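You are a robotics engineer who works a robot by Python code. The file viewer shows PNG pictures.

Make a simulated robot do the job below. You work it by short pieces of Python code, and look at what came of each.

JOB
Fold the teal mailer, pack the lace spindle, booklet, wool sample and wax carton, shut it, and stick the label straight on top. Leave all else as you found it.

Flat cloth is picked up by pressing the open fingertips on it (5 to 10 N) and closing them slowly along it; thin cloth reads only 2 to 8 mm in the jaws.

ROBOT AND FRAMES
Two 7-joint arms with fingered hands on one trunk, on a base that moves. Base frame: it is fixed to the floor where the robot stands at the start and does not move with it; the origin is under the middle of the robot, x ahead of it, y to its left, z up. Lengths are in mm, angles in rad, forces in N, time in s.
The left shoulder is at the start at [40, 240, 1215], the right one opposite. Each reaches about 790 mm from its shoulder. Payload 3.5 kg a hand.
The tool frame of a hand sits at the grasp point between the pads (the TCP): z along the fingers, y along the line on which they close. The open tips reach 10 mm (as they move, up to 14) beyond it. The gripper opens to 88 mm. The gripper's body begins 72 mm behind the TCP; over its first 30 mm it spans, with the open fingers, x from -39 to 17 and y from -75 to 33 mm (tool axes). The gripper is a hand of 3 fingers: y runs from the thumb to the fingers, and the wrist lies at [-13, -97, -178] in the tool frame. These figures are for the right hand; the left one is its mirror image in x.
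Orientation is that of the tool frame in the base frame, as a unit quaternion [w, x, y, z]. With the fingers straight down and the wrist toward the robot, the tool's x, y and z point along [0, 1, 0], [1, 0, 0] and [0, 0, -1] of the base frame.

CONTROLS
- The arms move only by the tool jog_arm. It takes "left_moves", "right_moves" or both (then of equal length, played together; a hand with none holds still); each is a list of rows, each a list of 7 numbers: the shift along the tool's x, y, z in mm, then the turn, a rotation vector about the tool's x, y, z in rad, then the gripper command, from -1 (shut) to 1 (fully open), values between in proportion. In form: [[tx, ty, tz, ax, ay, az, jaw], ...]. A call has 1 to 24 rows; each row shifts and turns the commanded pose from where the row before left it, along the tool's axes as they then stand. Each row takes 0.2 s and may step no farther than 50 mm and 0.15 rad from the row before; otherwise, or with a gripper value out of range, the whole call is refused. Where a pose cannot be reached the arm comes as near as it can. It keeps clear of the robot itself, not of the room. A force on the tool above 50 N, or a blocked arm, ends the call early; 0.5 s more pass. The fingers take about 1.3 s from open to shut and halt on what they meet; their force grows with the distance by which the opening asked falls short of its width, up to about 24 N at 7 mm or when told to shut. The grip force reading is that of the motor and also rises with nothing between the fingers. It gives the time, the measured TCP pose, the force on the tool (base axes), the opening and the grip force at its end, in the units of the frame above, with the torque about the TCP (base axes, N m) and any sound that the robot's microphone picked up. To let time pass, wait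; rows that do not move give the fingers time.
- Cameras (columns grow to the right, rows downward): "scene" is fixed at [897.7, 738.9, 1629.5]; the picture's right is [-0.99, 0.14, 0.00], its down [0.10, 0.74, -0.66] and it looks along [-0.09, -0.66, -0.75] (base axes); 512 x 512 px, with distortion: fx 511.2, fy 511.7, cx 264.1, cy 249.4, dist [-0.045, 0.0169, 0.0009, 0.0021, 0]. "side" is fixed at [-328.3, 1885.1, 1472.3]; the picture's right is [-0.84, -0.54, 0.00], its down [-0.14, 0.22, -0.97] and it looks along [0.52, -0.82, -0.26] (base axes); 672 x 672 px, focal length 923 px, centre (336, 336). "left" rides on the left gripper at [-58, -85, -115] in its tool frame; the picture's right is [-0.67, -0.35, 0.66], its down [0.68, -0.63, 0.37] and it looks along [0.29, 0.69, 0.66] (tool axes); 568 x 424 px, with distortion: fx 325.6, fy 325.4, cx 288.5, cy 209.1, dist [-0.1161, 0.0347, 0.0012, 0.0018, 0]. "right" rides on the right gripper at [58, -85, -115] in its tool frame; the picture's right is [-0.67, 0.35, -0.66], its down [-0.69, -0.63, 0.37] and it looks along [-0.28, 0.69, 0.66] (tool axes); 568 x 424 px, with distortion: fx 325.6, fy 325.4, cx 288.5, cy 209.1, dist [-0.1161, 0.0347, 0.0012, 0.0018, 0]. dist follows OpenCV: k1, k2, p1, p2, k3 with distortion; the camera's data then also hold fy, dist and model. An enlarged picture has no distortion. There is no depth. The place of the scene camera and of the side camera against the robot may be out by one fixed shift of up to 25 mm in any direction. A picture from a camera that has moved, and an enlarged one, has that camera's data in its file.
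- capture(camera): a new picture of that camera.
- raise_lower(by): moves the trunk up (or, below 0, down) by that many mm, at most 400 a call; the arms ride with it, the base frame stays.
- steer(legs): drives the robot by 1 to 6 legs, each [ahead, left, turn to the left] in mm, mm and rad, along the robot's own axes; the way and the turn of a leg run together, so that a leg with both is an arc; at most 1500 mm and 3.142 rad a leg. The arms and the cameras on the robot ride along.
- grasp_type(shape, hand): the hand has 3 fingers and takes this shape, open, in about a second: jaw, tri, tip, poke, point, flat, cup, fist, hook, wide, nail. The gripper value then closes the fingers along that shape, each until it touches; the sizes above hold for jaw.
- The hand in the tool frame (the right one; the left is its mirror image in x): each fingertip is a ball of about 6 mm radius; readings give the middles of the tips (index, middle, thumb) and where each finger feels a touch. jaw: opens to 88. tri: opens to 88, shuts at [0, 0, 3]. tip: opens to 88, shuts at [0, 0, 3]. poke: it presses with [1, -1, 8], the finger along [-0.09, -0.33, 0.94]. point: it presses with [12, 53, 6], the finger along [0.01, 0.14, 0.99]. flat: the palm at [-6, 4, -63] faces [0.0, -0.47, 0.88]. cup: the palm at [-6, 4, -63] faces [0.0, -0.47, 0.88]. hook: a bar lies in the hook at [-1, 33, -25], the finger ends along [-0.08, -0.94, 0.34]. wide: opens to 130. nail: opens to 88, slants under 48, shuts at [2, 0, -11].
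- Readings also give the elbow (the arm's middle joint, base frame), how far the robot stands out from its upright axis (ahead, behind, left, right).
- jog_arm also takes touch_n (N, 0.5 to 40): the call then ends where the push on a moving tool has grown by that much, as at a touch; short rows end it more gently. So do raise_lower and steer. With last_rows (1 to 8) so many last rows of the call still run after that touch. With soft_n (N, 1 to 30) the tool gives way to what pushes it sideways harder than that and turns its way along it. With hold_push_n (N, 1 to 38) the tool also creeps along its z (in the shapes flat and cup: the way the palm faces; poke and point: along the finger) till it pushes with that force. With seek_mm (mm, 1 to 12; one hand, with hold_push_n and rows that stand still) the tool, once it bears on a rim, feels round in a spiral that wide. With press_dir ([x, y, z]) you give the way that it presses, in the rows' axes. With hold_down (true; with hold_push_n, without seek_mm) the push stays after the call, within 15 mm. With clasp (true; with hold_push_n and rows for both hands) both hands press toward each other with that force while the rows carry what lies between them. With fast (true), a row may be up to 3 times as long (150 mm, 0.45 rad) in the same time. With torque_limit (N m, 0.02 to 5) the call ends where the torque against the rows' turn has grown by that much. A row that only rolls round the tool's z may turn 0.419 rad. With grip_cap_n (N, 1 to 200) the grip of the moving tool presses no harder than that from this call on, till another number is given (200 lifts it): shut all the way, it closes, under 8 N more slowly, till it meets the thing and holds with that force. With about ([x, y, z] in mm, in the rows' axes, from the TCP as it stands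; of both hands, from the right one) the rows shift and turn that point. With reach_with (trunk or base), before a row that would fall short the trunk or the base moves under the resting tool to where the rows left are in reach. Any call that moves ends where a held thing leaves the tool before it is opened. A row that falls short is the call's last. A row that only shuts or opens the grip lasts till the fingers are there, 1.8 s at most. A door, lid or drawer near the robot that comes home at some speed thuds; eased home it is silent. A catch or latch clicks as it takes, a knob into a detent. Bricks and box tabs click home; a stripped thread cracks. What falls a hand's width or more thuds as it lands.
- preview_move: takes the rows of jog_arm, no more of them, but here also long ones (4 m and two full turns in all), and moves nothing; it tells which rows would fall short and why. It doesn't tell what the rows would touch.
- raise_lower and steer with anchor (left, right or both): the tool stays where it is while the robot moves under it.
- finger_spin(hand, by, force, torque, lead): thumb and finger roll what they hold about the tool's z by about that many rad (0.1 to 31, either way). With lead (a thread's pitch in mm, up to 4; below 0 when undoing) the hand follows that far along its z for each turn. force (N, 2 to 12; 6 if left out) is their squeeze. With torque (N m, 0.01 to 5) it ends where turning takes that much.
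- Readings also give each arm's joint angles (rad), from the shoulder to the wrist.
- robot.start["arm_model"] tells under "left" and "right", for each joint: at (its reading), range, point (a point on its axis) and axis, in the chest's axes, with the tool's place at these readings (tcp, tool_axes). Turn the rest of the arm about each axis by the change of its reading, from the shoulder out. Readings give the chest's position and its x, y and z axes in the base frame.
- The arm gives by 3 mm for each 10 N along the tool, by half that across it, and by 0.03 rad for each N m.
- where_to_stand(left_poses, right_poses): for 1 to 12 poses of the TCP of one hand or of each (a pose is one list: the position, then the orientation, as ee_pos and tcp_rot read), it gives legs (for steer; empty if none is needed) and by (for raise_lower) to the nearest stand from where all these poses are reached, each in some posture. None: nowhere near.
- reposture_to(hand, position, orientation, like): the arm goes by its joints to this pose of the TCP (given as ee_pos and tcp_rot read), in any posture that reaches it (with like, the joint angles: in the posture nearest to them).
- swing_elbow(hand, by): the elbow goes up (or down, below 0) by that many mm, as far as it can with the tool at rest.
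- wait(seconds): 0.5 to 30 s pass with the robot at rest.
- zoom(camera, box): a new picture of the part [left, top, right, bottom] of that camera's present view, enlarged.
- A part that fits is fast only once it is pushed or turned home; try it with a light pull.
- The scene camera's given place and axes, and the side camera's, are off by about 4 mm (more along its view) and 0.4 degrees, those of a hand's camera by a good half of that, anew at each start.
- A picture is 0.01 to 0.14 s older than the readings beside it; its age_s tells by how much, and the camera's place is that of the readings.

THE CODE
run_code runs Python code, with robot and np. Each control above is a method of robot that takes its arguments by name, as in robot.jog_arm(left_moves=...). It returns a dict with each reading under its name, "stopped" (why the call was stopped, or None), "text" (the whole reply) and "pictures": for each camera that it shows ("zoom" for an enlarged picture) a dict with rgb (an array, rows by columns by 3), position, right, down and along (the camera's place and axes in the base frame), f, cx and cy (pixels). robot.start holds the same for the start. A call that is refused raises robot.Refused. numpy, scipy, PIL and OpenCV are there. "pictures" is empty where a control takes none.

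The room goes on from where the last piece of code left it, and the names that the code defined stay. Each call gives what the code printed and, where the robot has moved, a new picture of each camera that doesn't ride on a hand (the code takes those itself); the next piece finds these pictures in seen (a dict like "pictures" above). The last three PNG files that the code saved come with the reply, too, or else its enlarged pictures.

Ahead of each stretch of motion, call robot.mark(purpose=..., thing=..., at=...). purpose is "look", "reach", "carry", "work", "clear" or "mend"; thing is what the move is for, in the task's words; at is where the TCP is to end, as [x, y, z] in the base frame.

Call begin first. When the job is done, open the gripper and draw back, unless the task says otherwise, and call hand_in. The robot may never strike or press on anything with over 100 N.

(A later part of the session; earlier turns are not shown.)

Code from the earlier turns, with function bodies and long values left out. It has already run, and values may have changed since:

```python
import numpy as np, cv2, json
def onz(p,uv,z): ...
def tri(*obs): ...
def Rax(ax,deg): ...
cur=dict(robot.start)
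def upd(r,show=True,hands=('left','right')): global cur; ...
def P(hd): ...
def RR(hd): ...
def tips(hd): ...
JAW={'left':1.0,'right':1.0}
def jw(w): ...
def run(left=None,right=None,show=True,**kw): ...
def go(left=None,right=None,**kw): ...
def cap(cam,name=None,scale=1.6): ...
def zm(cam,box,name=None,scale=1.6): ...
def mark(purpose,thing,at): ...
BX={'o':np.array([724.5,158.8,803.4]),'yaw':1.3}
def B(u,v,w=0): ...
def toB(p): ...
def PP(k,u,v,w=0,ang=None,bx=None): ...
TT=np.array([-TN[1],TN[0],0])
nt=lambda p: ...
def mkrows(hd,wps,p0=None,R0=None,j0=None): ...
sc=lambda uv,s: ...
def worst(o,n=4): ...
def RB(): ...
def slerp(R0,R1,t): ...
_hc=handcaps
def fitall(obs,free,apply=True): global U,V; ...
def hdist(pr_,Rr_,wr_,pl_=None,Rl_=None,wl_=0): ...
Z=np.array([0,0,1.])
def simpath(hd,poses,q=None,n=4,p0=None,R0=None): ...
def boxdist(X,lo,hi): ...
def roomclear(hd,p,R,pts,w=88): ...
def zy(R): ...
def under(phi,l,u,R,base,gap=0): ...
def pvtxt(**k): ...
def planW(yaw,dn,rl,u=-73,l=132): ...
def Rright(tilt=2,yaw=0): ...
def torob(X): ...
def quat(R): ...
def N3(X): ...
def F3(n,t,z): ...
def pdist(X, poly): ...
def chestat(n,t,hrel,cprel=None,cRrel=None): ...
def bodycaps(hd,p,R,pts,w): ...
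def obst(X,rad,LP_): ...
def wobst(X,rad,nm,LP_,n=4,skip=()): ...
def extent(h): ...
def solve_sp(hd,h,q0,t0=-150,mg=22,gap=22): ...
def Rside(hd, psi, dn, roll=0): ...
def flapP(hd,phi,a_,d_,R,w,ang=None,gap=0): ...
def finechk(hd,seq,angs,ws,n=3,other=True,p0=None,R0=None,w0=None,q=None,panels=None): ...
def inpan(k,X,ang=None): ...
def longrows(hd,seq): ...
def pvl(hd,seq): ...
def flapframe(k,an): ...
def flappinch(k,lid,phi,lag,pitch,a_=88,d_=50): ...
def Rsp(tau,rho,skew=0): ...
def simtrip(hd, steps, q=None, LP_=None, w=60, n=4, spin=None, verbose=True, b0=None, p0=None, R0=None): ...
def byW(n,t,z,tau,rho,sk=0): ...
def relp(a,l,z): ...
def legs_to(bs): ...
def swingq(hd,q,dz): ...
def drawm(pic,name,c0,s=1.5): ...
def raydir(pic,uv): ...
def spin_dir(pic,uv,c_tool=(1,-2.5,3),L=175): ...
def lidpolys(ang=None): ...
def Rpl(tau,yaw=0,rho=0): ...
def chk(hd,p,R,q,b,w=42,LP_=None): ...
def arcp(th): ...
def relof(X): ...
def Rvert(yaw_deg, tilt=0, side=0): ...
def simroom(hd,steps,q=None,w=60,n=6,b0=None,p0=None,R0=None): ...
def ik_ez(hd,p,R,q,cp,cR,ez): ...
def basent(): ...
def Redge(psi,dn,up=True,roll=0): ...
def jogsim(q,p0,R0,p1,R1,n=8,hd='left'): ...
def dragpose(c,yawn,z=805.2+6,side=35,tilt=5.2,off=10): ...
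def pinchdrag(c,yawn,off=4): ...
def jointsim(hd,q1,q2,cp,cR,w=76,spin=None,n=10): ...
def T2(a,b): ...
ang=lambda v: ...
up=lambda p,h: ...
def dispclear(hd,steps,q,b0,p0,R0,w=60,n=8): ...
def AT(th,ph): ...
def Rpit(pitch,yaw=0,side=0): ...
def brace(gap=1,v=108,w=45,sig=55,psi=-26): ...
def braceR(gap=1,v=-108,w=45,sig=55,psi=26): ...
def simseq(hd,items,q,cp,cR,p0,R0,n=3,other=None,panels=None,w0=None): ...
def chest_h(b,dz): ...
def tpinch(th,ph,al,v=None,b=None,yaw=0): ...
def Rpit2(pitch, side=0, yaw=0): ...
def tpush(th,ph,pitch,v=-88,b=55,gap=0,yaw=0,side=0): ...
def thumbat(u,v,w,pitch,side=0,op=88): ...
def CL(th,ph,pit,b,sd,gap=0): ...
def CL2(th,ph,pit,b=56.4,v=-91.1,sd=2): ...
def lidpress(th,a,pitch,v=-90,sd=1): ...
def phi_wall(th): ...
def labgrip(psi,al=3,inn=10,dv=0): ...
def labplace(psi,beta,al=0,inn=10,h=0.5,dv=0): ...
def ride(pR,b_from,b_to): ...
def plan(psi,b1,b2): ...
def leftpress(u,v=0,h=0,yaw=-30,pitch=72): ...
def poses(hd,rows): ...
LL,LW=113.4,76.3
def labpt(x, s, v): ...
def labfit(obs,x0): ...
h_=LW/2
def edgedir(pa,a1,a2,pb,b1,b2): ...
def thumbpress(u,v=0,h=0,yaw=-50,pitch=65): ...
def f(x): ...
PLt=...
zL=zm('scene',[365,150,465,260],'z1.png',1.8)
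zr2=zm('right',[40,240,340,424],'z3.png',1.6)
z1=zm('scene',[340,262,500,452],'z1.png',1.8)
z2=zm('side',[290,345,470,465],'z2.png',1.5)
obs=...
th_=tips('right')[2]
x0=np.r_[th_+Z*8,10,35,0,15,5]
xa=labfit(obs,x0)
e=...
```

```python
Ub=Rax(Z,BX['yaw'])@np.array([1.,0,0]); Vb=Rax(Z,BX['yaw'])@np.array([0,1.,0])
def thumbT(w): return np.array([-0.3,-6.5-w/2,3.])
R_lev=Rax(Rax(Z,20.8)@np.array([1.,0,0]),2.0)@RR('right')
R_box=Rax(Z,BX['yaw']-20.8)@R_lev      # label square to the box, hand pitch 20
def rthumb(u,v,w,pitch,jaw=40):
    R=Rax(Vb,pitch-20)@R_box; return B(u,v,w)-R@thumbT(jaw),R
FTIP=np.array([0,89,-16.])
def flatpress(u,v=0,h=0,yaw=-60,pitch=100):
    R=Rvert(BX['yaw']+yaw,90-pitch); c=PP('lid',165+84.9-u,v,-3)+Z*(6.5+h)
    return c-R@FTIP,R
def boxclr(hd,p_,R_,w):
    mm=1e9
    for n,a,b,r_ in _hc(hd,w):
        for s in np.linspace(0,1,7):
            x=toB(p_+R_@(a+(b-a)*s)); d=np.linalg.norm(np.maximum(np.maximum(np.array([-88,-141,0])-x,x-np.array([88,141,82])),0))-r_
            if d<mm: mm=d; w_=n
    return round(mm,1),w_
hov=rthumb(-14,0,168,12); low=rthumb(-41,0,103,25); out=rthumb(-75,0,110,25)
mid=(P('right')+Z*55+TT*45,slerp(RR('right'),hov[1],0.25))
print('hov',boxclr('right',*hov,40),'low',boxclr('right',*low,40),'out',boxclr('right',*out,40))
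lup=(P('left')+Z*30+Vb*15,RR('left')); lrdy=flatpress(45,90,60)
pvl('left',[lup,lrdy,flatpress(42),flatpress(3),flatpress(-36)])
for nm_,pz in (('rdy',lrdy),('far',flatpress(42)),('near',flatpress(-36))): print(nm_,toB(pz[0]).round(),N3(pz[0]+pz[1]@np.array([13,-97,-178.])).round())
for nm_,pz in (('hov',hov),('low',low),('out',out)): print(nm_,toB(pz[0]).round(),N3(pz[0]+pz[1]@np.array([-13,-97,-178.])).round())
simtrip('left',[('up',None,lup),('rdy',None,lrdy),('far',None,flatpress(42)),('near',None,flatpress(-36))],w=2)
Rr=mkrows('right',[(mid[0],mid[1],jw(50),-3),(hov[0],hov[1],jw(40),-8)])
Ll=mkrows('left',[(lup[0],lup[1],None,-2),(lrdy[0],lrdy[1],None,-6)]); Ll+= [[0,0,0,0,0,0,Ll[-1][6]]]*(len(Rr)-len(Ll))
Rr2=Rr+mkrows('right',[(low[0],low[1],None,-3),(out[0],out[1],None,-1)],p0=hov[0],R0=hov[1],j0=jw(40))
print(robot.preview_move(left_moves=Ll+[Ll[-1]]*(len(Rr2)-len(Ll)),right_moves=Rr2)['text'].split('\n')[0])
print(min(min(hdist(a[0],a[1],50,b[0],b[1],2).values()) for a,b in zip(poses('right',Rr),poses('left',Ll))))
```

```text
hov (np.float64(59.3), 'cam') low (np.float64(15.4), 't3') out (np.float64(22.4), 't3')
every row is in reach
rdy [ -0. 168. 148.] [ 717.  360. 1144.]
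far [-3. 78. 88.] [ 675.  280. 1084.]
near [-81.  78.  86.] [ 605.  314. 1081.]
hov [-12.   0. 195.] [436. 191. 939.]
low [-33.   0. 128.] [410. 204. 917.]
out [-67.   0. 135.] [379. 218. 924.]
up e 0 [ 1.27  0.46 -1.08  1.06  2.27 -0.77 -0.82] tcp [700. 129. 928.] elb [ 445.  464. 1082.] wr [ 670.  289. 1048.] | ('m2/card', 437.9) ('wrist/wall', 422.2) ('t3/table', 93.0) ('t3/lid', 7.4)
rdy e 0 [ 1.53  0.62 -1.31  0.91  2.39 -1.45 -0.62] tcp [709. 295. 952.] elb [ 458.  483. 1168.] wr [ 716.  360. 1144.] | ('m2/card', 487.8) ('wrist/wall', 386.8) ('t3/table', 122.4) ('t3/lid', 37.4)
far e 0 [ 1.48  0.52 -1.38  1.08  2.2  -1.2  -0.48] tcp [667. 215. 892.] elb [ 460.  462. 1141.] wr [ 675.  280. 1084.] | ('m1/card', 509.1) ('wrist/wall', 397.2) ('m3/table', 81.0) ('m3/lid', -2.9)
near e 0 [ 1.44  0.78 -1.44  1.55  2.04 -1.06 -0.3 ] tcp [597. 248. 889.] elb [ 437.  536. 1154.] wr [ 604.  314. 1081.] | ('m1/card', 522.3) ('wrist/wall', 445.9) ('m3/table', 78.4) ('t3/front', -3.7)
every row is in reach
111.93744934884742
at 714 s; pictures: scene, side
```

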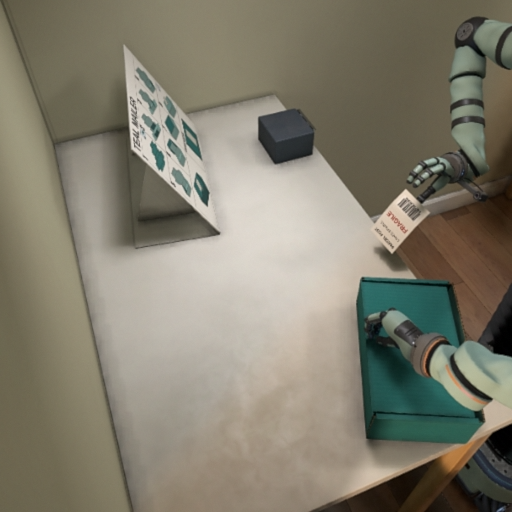

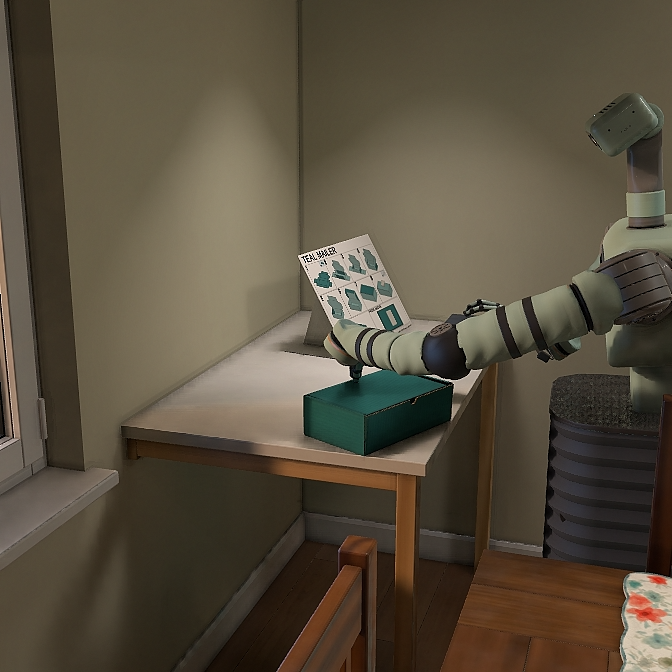

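```python
lrdy=flatpress(45,85,55,-60,93)
Ll=mkrows('left',[(lup[0],lup[1],None,-2),(lrdy[0],lrdy[1],None,-6)])
mark('mend','label',hov[0])
r=run(left=Ll,right=Rr)
print(cur['right_joint angles'],N3(np.array(cur['right_elbow'])).round(),toB(P('right')).round(1),[toB(t).round(1) for t in tips('right')])
if not r['stopped']:
    r=robot.grasp_type(shape='flat',hand='left'); upd(r)
    print(cur['left_fingertips'],[toB(t).round(1) for t in tips('left')])
z1=zm('scene',[340,262,500,452],'z1.png',1.8)
z2=zm('side',[290,315,470,465],'z2.png',1.5)
PLt=cap('left','pl.png',1.6)
```

```text
t 717.7 stopped: None
 left pos [613.9, 457.5, 932.6] F [-0.9, 1.0, -0.1] T [0.0, 0.03, 0.05] w 2.5 g 0.0
 right pos [570.9, 302.2, 997.8] F [-0.1, -0.2, 0.0] T [0.01, -0.02, 0.01] w 40.4 g 0.0
  left joints allow a turn about the tool's z of: [0.175, -3.142]
  right joints allow a turn about the tool's z of: [0.349, -0.873]
  stops so far: 1, the hardest at 52 N
[0.391, -0.03, -0.731, 1.642, 0.986, 1.356, -2.065] [261. -35. 887.] [ -8.6   1.1 194.4] [array([ -1. ,   6.8, 219.8]), array([  1.2,  -6.9, 218.4]), array([-11.6,   1. , 167.7])]
t 718.8 stopped: None
 left pos [614.2, 457.8, 932.2] F [-0.9, 0.0, 0.2] T [0.0, -0.03, 0.0] w 80.7 g 0.1
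 right pos [571.2, 302.3, 997.4] F [0.3, 0.7, -0.3] T [-0.02, 0.01, 0.0] w 40.4 g 0.1
  stops so far: 1, the hardest at 52 N
[[-8.8, 78.2, -17.7], [8.2, 83.0, -9.7], [-38.3, 44.4, -38.3]] [array([ 36. ,  89.1, 143. ]), array([ 52.9,  93.7, 134.8]), array([ -5.9, 103.1, 165.1])]
at 719 s; pictures: scene, side, z1.png, z2.png, pl.png
```

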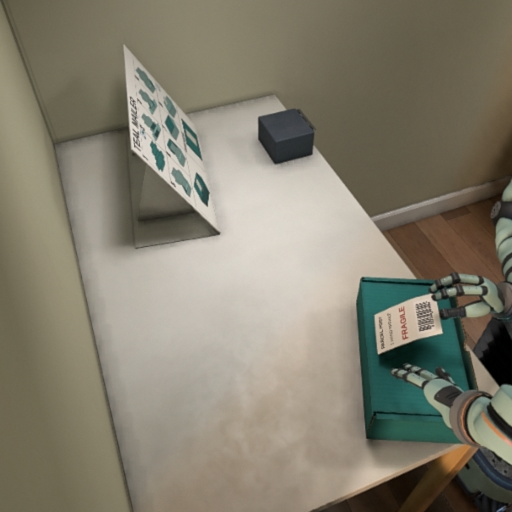

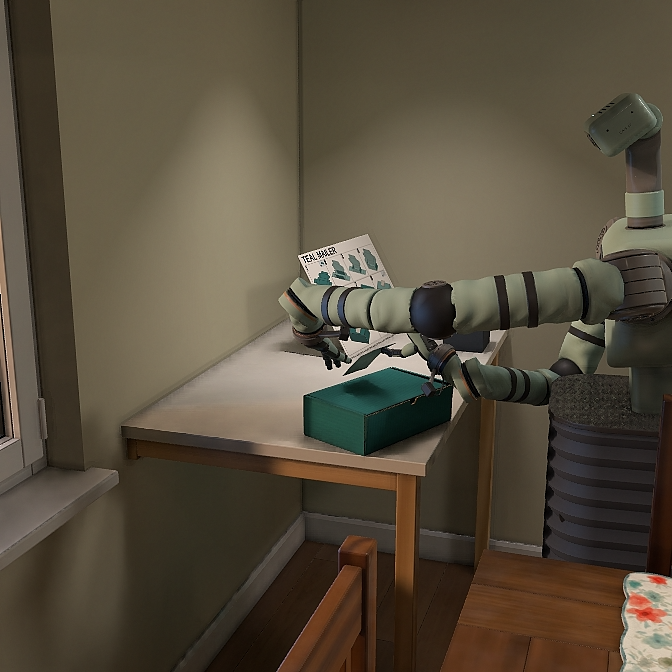

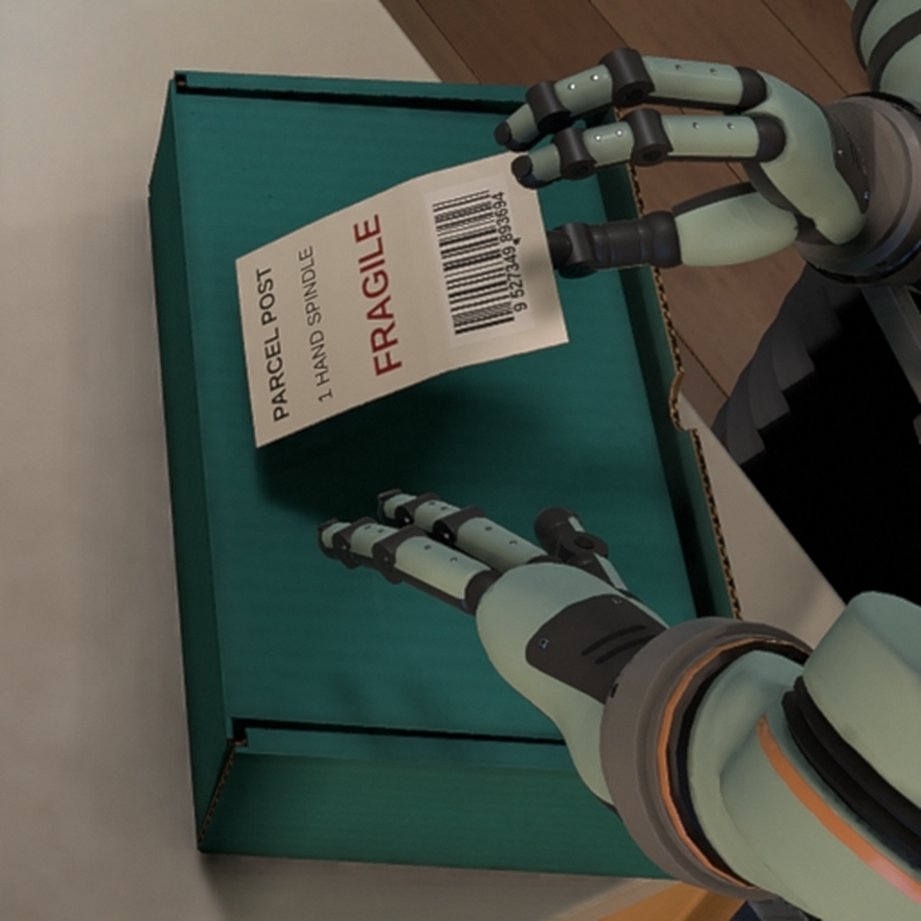

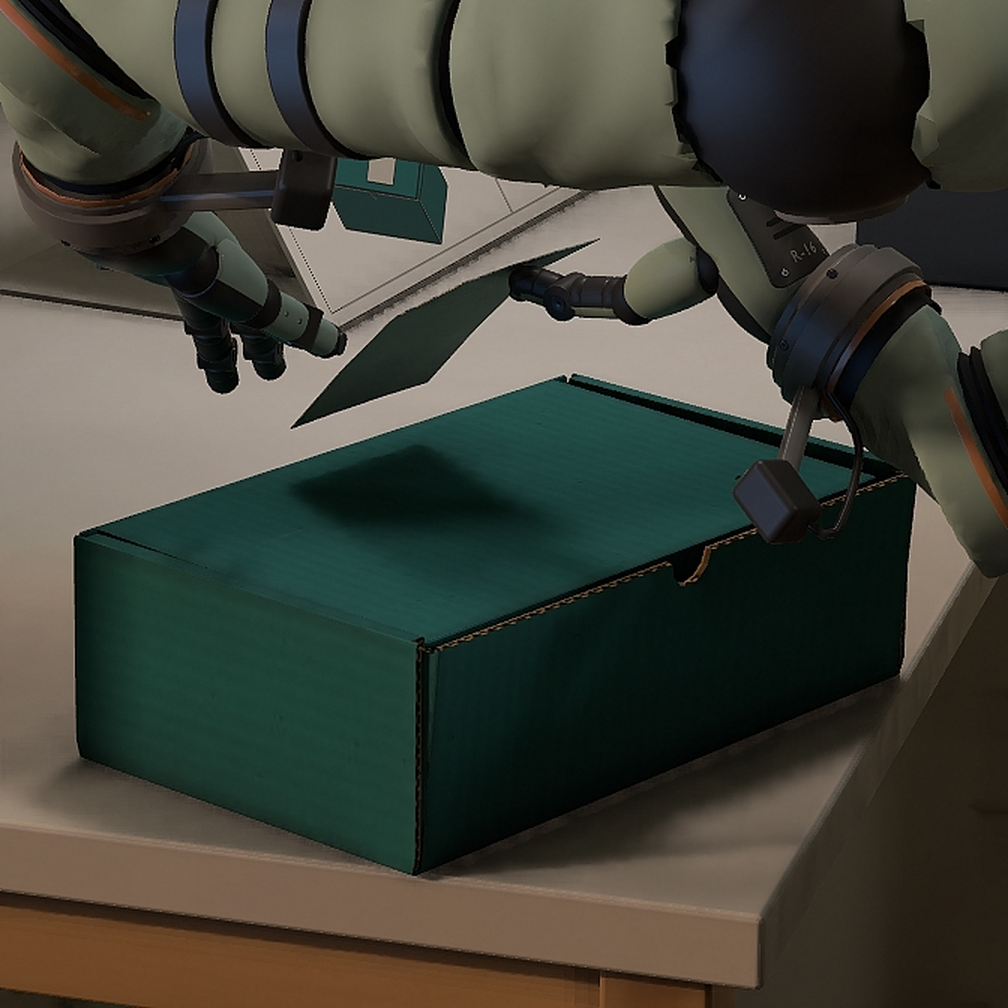

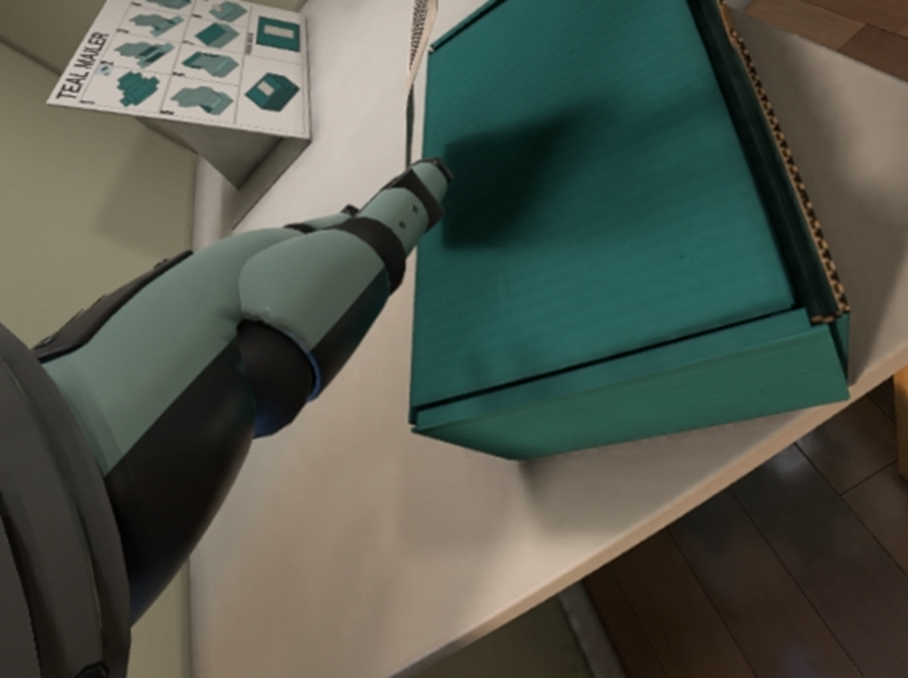

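```python
JAW['left']=1
zL=zm('scene',[366,284,452,368],'z1.png',1.8)
zS=zm('side',[332,340,412,395],'z2.png',1.5)
```

```text
at 719 s; pictures: z1.png, z2.png
```

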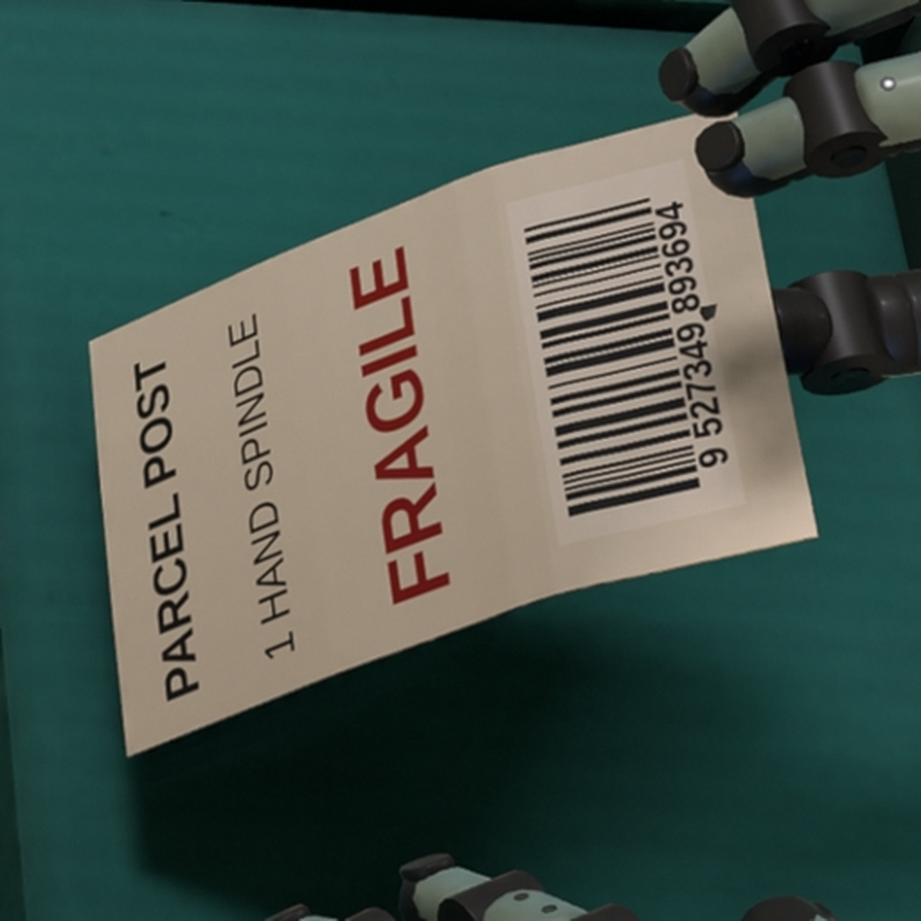

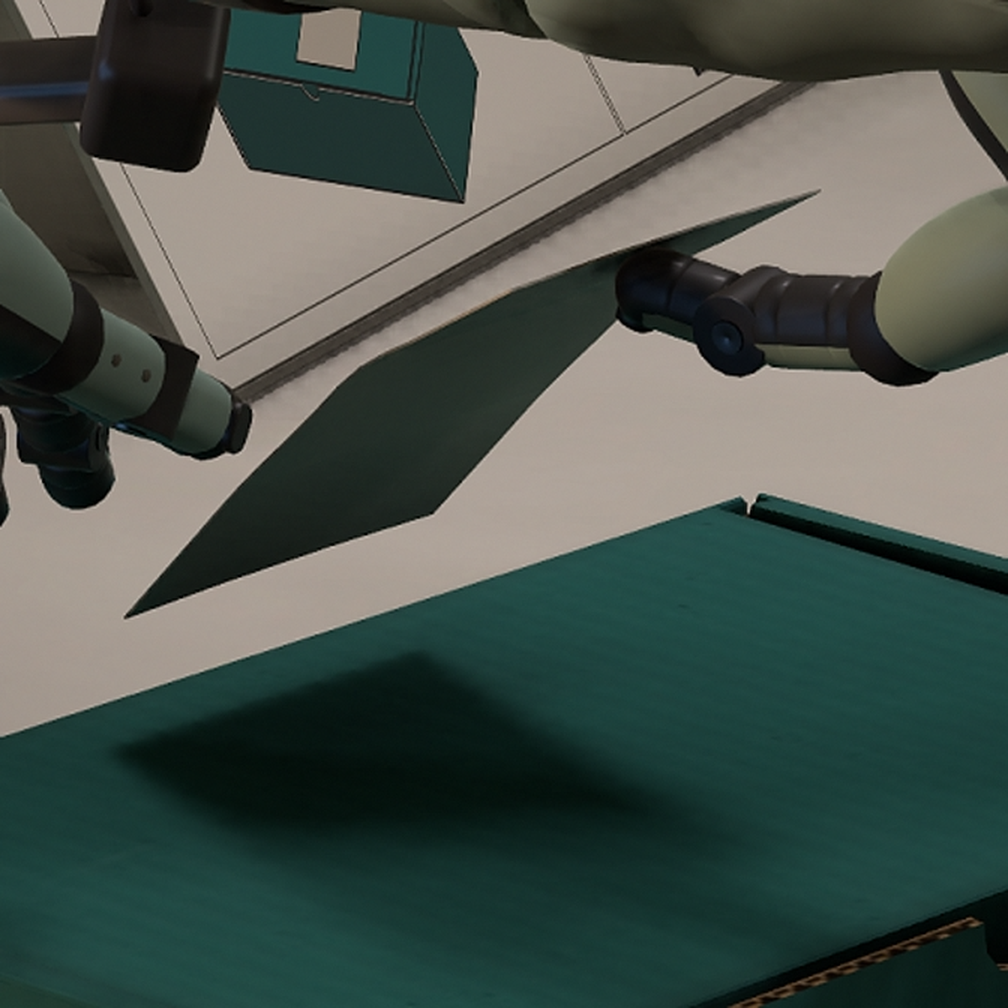

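```python
FL,e1=tri((zL,sc((127,756),1.8)),(zS,sc((124,618),1.5))); FR,e2=tri((zL,sc((89,342),1.8)),(zS,sc((433,514),1.5)))
print(toB(FL).round(1),e1,toB(FR).round(1),e2,np.linalg.norm(FL-FR))
print(edgedir(zL,sc((127,756),1.8),sc((89,342),1.8),zS,sc((124,618),1.5),sc((433,514),1.5)))
NL,e3=tri((zL,sc((818,537),1.8)),(zS,sc((516,289),1.5))); print(toB(NL).round(1),e3)
lc=[toB(onz(z1,sc(uv,1.8),803.4+w)) for uv,w in (((177,94),83.4),((227,717),83.4),((584,120),78.6),((725,751),78.6))]
print(np.round(lc,1))
for a,b in ((lc[1],lc[0]),(lc[3],lc[2])): print('lid edge yaw rel',np.degrees(np.arctan2(-(a-b)[0],(a-b)[1])).round(2))
print('lid centre',np.mean(lc,0).round(1))
print(toB(tri((zL,sc((700,330),1.8)),(zS,sc((648,284),1.5)))[0]).round(1),toB(tips('right')[2]).round(1),cur['right_fingertips'])
```

```text
[ 71.8  38.5 102.9] [0.1, 0.1] [ 71.5 -37.6 104. ] [0.0, 0.0] 76.10423238742369
(np.float64(-0.25), np.float64(-0.88))
[-14.2  40.1 176.6] [0.4, 0.4]
[[  83.9 -126.8   83.4]
 [  85.1  128.7   83.4]
 [ -75.  -127.3   78.6]
 [ -74.9  128.3   78.6]]
lid edge yaw rel -0.26
lid edge yaw rel -0.02
lid centre [ 4.8  0.7 81. ]
[ -6.3  -1.4 167.3] [-11.4   1.2 167.4] [[4.6, 26.5, 3.1], [-9.3, 25.3, 3.4], [0.2, -26.7, 2.5]]
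at 719 s; pictures: none, as the robot has not moved
```

```python
FTIP=np.array([8.2,83,-9.7])
FLATC=[('m',(8.2,83,-9.7),(14,27,-70),7.5),('i',(-8.8,78.2,-17.7),(-8,27,-70),7.5),('t3',(-38.3,44.4,-38.3),(-30,10,-65),8),('t1',(-30,10,-65),(-15,-20,-92),14)]
FLATC=[(n,np.array(a,float),np.array(b,float),r_) for n,a,b,r_ in FLATC]+_hc('left',0)[9:]
def fdist(pl_,Rl_,pr_,Rr_,wr_):
    ts=np.linspace(0,1,9)[:,None]; out={}
    for n,a1,b1,r1 in _hc('right',wr_):
        X=(a1+(b1-a1)*ts)@Rr_.T+pr_
        for m,a2,b2,r2 in FLATC:
            Y=(a2+(b2-a2)*ts)@Rl_.T+pl_; out[(n,m)]=np.linalg.norm(X[:,None]-Y[None],axis=2).min()-r1-r2
    return worst(out,2)
R_box=Rax(Ub,0.9)@Rax(Vb,8)@RR('right')
low=rthumb(-37.5,0.9,104,20)
print(boxclr('right',*low,40))
sh=np.array(cur['chest position'])+np.array(cur['chest axes']).T@np.array([40-9,240-5,0.])
for yaw,pitch in ((-60,93),(-60,100),(-70,93),(-70,100),(-75,88),(-50,95)):
    o=[]
    for h in (0,14):
        lp=flatpress(38,1,h,yaw,pitch); o.append(fdist(lp[0],lp[1],low[0],low[1],40))
    lp=flatpress(38,1,0,yaw,pitch)
    print(yaw,pitch,o,'thumb',toB(lp[0]+lp[1]@np.array([-38.3,44.4,-38.3])).round(),'reach',round(np.linalg.norm(lp[0]+lp[1]@np.array([13,-97,-178.])-sh)))
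```

```text
(np.float64(16.3), 't3')
-60 93 [[('t3/t3', 10.6), ('i3/t3', 14.4)], [('i3/t3', 3.6), ('m3/t3', 12.4)]] thumb [-21.  10. 119.] reach 549
-60 100 [[('i3/t3', 6.2), ('i3/t1', 9.7)], [('i3/t3', -3.2), ('m3/t3', 6.8)]] thumb [-19.   6. 123.] reach 552
-70 93 [[('t3/t3', 17.2), ('i3/t3', 21.0)], [('i3/t3', 10.5), ('m3/t3', 19.7)]] thumb [-18.  20. 119.] reach 578
-70 100 [[('i3/t3', 13.8), ('t3/t3', 18.4)], [('i3/t3', 4.5), ('m3/t3', 14.2)]] thumb [-17.  16. 123.] reach 577
-75 88 [[('t3/t3', 21.6), ('i3/t3', 28.9)], [('i3/t3', 17.7), ('m3/t3', 27.6)]] thumb [-17.  27. 116.] reach 596
-50 95 [[('i3/t1', 5.6), ('i3/t3', 6.0)], [('i3/t3', -4.1), ('i2/t1', 2.6)]] thumb [-21.  -1. 120.] reach 523
at 719 s; pictures: none, as the robot has not moved
```

```python
FY,FP=-68,88
a=rthumb(-21,0.9,148,12); b=rthumb(-31,0.9,127,15)
Rr=mkrows('right',[(a[0],a[1],None,-2),(b[0],b[1],None,-2),(low[0],low[1],None,-3),(None,None,None,-3)])
l1=flatpress(42,70,30,FY,FP); l2=flatpress(39,1,11,FY,FP)
Ll=mkrows('left',[(l1[0],l1[1],1,-6),(l2[0],l2[1],1,-4)])
print(robot.preview_move(left_moves=Ll,right_moves=Rr)['text'].split('\n')[0])
print([fdist(l[0],l[1],r_[0],r_[1],40)[0] for l,r_ in zip(poses('left',Ll),poses('right',Rr))])
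mark('mend','label',low[0])
r=run(left=Ll,right=Rr)
print([toB(t).round(1) for t in tips('left')],toB(tips('right')[2]).round(1))
zL=zm('scene',[366,292,456,376],'z1.png',1.8)
zS=zm('side',[328,350,408,405],'z2.png',1.5)
PLt=cap('left','pl.png',1.6)
```

```text
every row is in reach
[('t3/t3', 86.2), ('t3/i', 84.4), ('i3/t3', 81.4), ('i3/t3', 77.0), ('i3/t3', 73.5), ('i3/t3', 70.3), ('i3/t3', 52.8), ('i3/t3', 37.3), ('i3/t3', 24.1), ('i3/t3', 15.8)]
t 721.9 stopped: None
 left pos [589.2, 372.9, 888.6] F [0.3, -0.6, -0.2] T [0.0, 0.01, -0.01] w 80.7 g 0.2
 right pos [548.5, 306.6, 934.6] F [0.9, -0.4, 0.3] T [0.02, -0.02, 0.04] w 40.4 g 0.0
  left joints allow a turn about the tool's z of: [0.349, -0.698]
  right joints allow a turn about the tool's z of: [0.175, -0.873]
  stops so far: 1, the hardest at 52 N
[array([ 18.5,  -4.6, 107.9]), array([ 37.8,  -4.4, 104.2]), array([-17.7,  17. , 126.6])] [-38.1   1.7 105.2]
at 722 s; pictures: scene, side, z1.png, z2.png, pl.png
```

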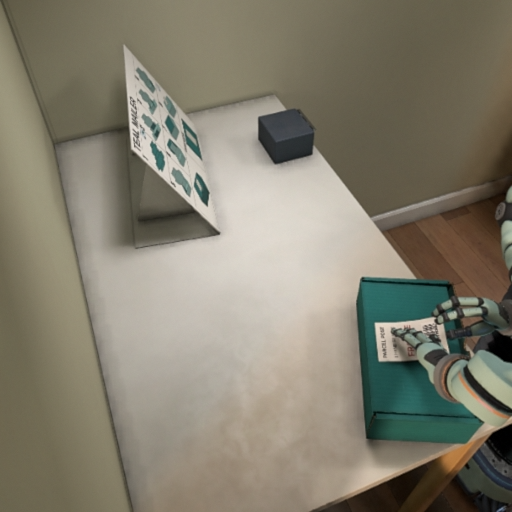

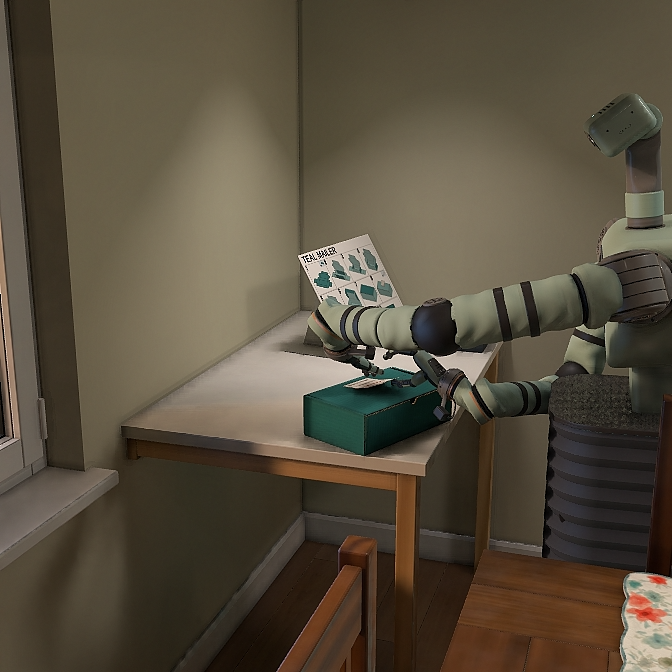

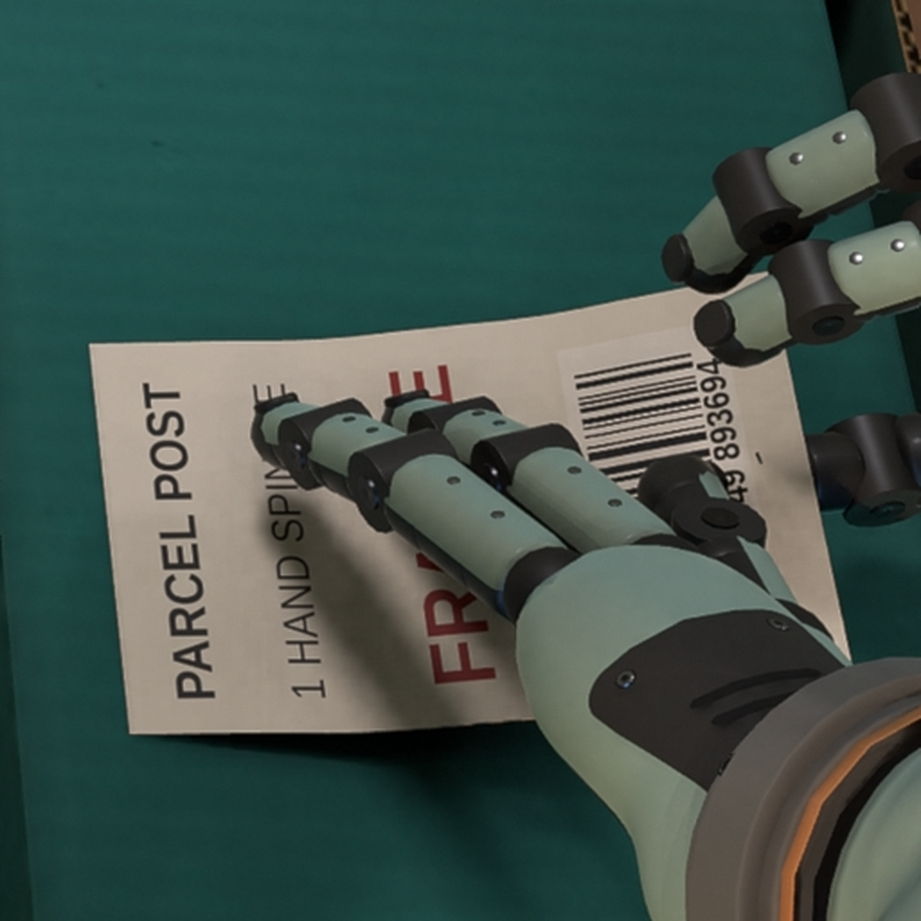

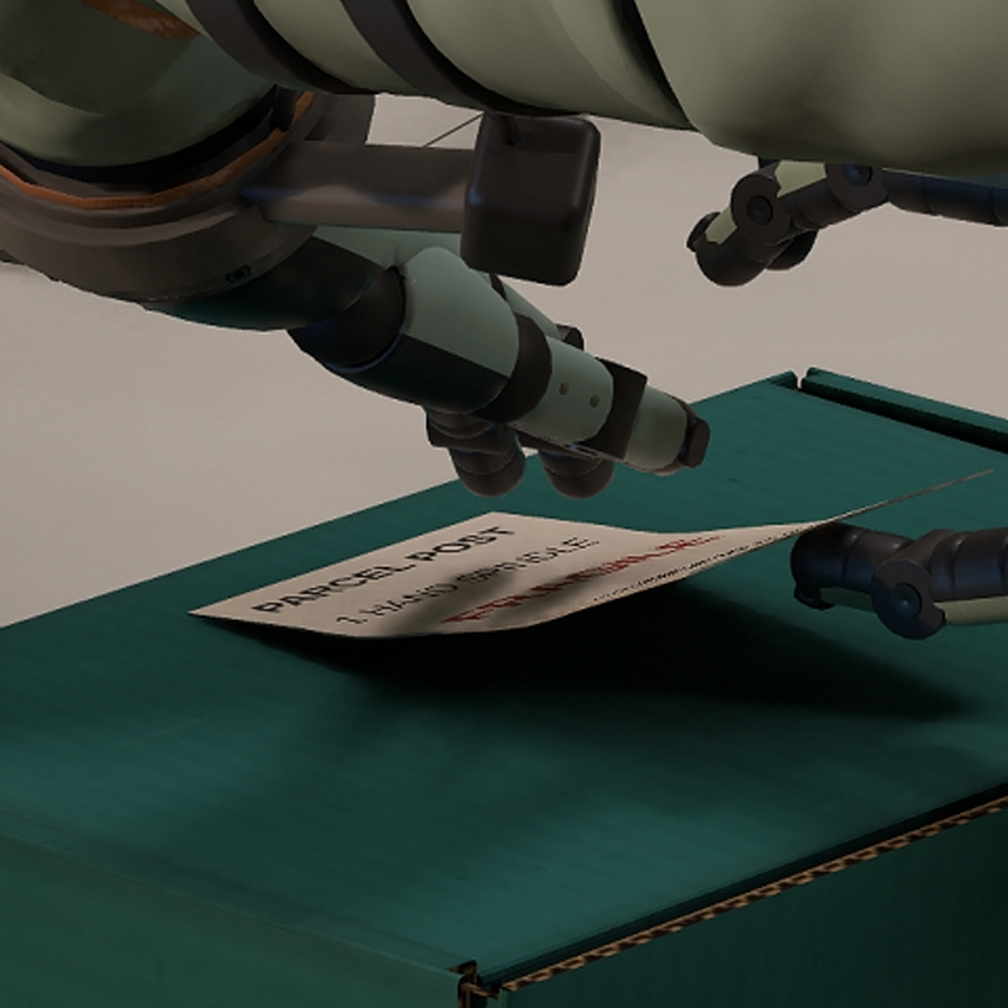

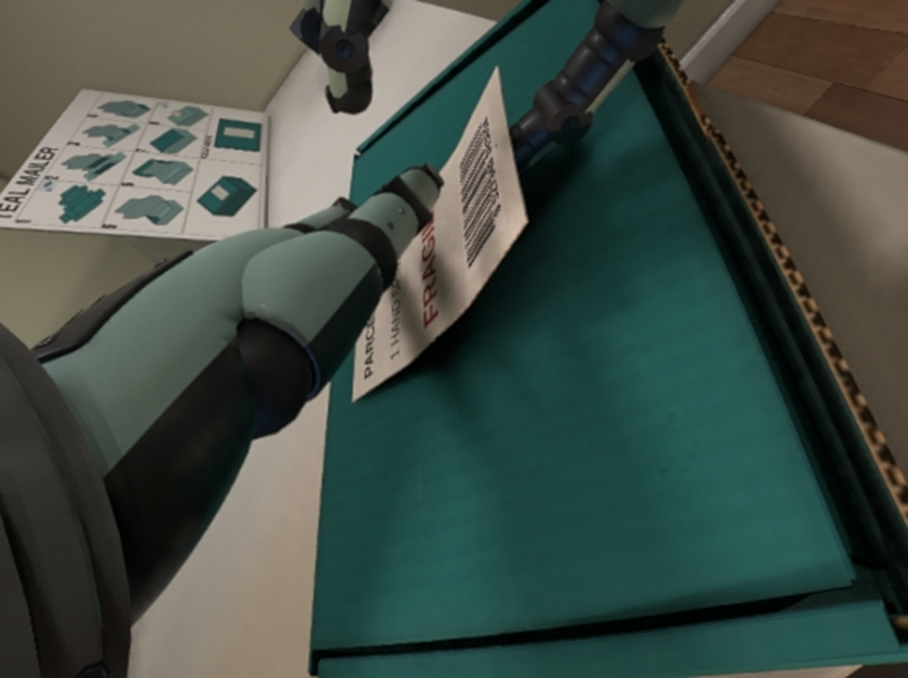

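```python
FL,e1=tri((zL,sc((129,734),1.8)),(zS,sc((187,612),1.5))); FR,e2=tri((zL,sc((89,345),1.8)),(zS,sc((494,512),1.5)))
print(toB(FL).round(1),e1,toB(FR).round(1),e2,np.linalg.norm(FL-FR))
ya,ro=edgedir(zL,sc((129,734),1.8),sc((89,345),1.8),zS,sc((187,612),1.5),sc((494,512),1.5)); print(ya,ro)
print(cur['left_fingertips'])
print('middle by cams',toB(tri((zL,sc((282,428),1.8)),(zS,sc((492,466),1.5)))[0]).round(1),'index',toB(tri((zL,sc((415,420),1.8)),(zS,sc((580,467),1.5)))[0]).round(1))
```

```text
[67.4 40.3 83.4] [0.1, 0.1] [ 67.4 -35.8  83.1] [0.2, 0.2] 76.15510930040251
0.08 0.17
[[-8.9, 81.8, -20.7], [9.1, 88.8, -16.8], [-34.2, 48.5, -40.3]]
middle by cams [ 41.5  -6.6 103.9] index [ 20.9  -5.8 108.8]
at 722 s; pictures: none, as the robot has not moved
```

```python
pl1=P('left')+Ub*5+Vb*9-Z*10; pl2=pl1-Z*8
pr1=P('right')-Ub*3
mark('mend','label',pl2)
r=go(left=[(pl1,None,1,-3),(pl2,None,1,-3)],right=[(pr1,None,None,-2)],touch_n=3)
print([toB(t).round(1) for t in tips('left')])
dn=(RR('left').T@np.array([0,0,-1.])).tolist()
r=run(left=[[0,0,0,0,0,0,1]]*8,hold_push_n=14,press_dir=dn,hold_down=True)
print([toB(t).round(1) for t in tips('left')],toB(tips('right')[2]).round(1))
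zL=zm('scene',[366,292,456,376],'z1.png',1.8)
zS=zm('side',[328,350,408,405],'z2.png',1.5)
PLt=cap('left','pl.png',1.6)
```

```text
t 723.8 stopped: None
 left pos [597.0, 382.2, 871.0] F [0.7, -0.2, 2.3] T [-0.05, -0.01, -0.01] w 80.7 g 0.2
 right pos [544.7, 306.5, 936.4] F [0.1, -0.9, 0.1] T [0.0, 0.01, 0.0] w 40.4 g 0.1
  left_touch: [None, [9.3, 89.0, -11.5], None]
  left joints allow a turn about the tool's z of: [0.349, -0.698]
  right joints allow a turn about the tool's z of: [0.175, -0.873]
  stops so far: 1, the hardest at 52 N
[array([24.2,  6. , 90.4]), array([43.6,  6.2, 86.7]), array([-12. ,  27.7, 109.1])]
t 726.0 stopped: None
 left pos [596.8, 383.1, 861.3] F [-0.3, 2.6, 13.0] T [-1.21, -0.26, 0.04] w 0.0 g 0.0
 right pos [543.3, 306.9, 936.1] F [0.0, -0.1, -0.1] T [0.02, 0.04, -0.01] w 40.3 g 0.1
  left_mean force: [-0.46, 2.67, 8.93]
  left_still pressing with: 14
  left_touch: [[-10.1, 80.7, -17.1], [9.2, 92.4, -16.4], None]
  right_mean force: [0.18, -0.22, 0.11]
  left joints allow a turn about the tool's z of: [0.175, -0.698]
  stops so far: 1, the hardest at 52 N
[array([23.1,  7. , 83.9]), array([43.9,  5.1, 84.4]), array([-13.1,  30.2, 101.2])] [-43.3   0.9 107. ]
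at 726 s; pictures: scene, side, z1.png, z2.png, pl.png
```

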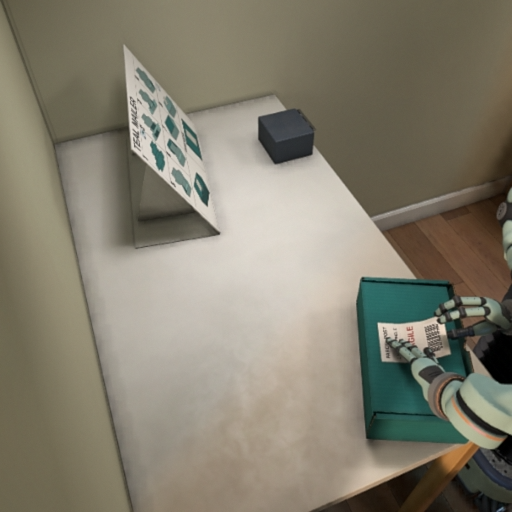

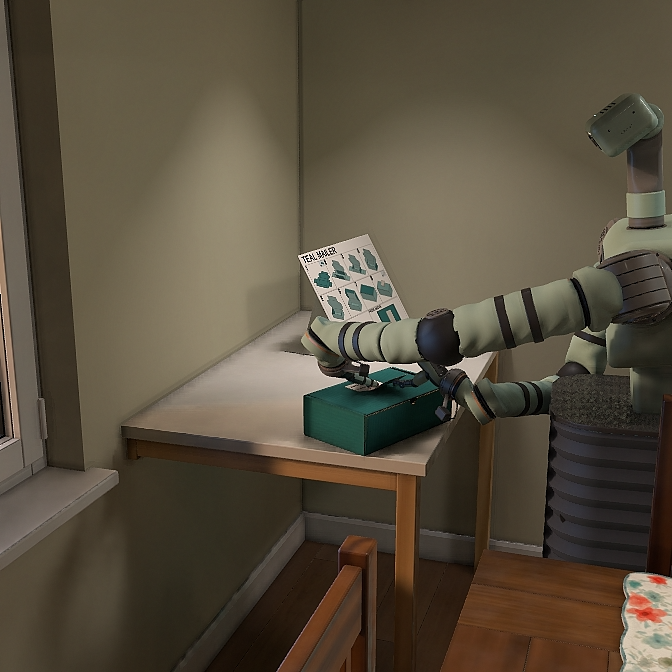

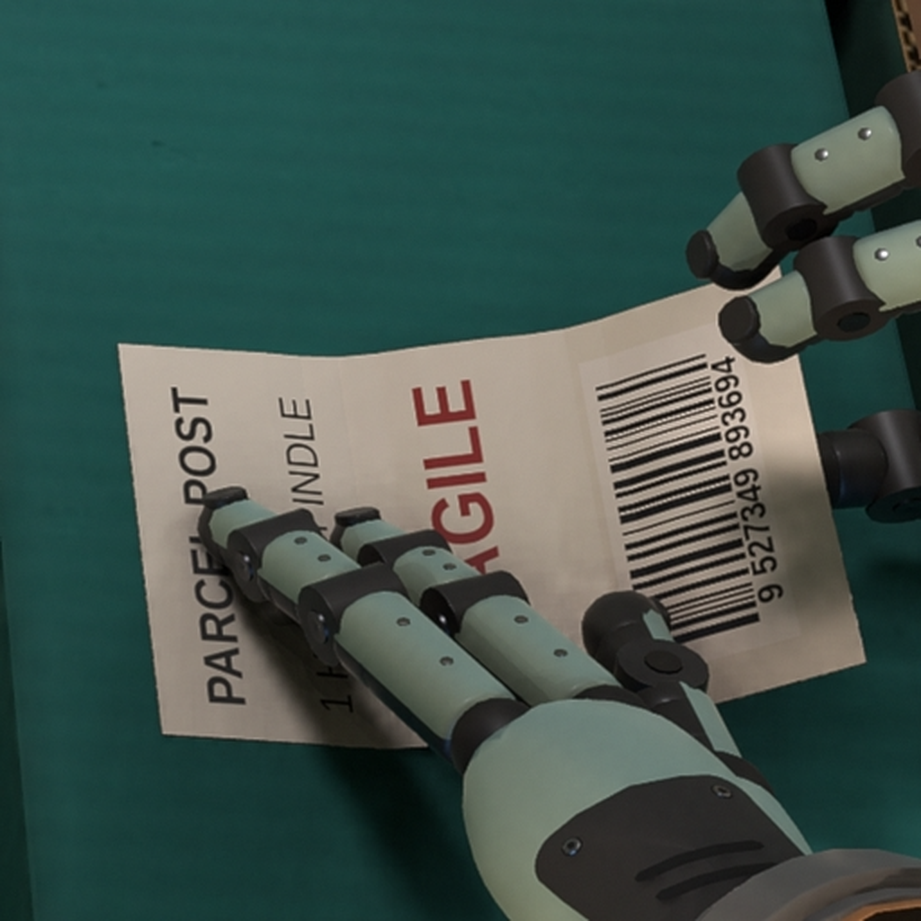

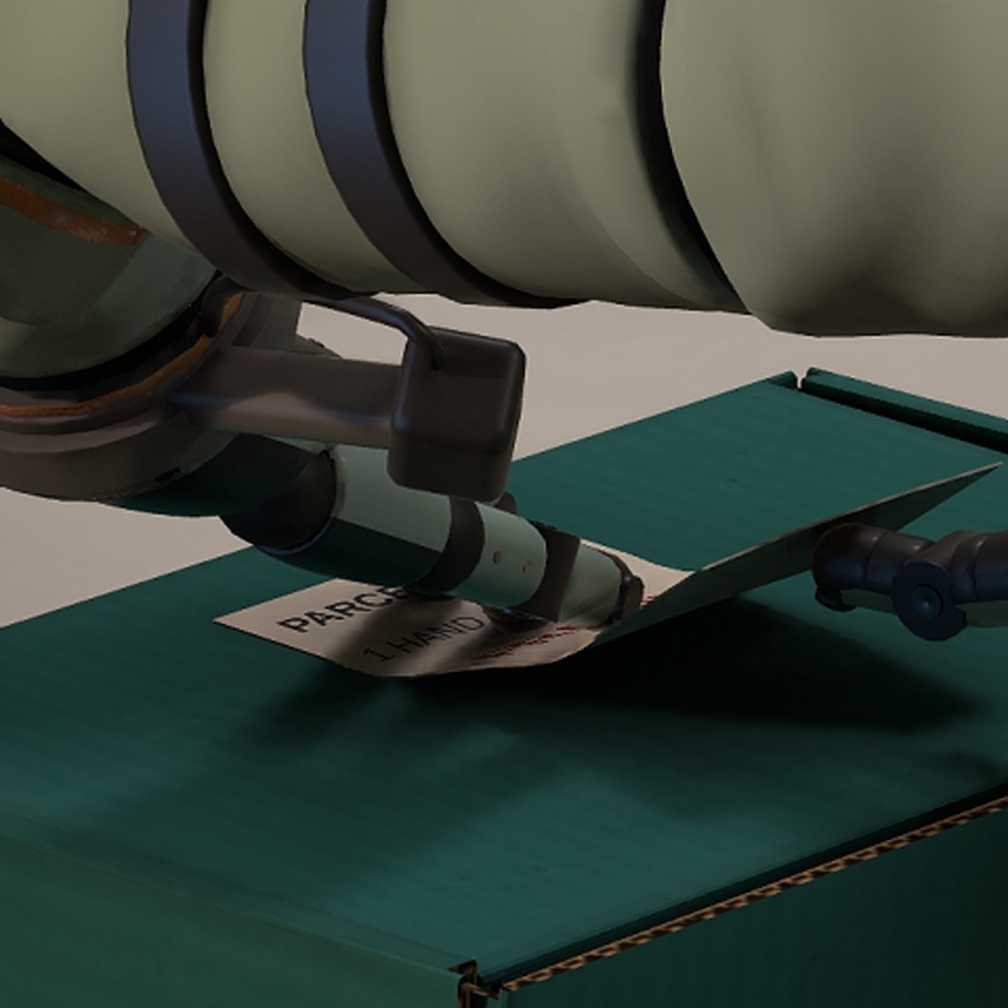

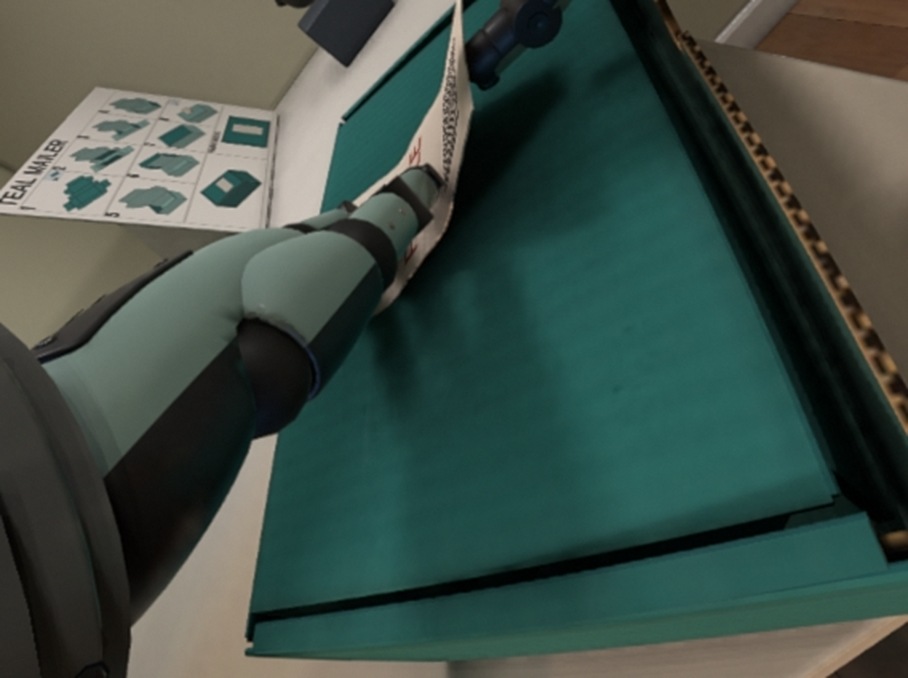

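```python
t0=toB(tips('right')[2])
a=rthumb(t0[0]-24,t0[1],t0[2]-2,34)
print(boxclr('right',*a,40),fdist(P('left'),RR('left'),a[0],a[1],40))
rows=mkrows('right',[(a[0],a[1],None,-8)])
print(robot.preview_move(right_moves=rows)['text'].split('\n')[0])
mark('mend','label',a[0])
r=run(right=rows,touch_n=14)
print([toB(t).round(1) for t in tips('left')],toB(tips('right')[2]).round(1))
zL=zm('scene',[366,292,466,382],'z1.png',1.8)
zS=zm('side',[332,352,422,412],'z2.png',1.5)
PLt=cap('left','pl.png',1.6)
```

```text
(np.float64(17.5), 't3') [('t3/t3', 45.1), ('i3/t3', 45.5)]
every row is in reach
t 728.9 stopped: None
 left pos [596.5, 380.0, 863.5] F [-0.4, -1.0, 15.1] T [-1.27, -0.39, -0.03] w 80.8 g 0.1
 right pos [525.9, 309.7, 932.0] F [-0.4, 0.4, 0.2] T [0.03, 0.0, -0.01] w 40.5 g 0.0
  left_still pressing with: 14
  left_touch: [None, [9.1, 90.8, -13.5], None]
  right joints allow a turn about the tool's z of: [0.175, -1.745]
  stops so far: 1, the hardest at 52 N
[array([22.2,  6.1, 87.4]), array([43.8,  4.3, 83.6]), array([-12.8,  27.1, 103.4])] [-66.9   0.1 105.3]
at 729 s; pictures: scene, side, z1.png, z2.png, pl.png
```

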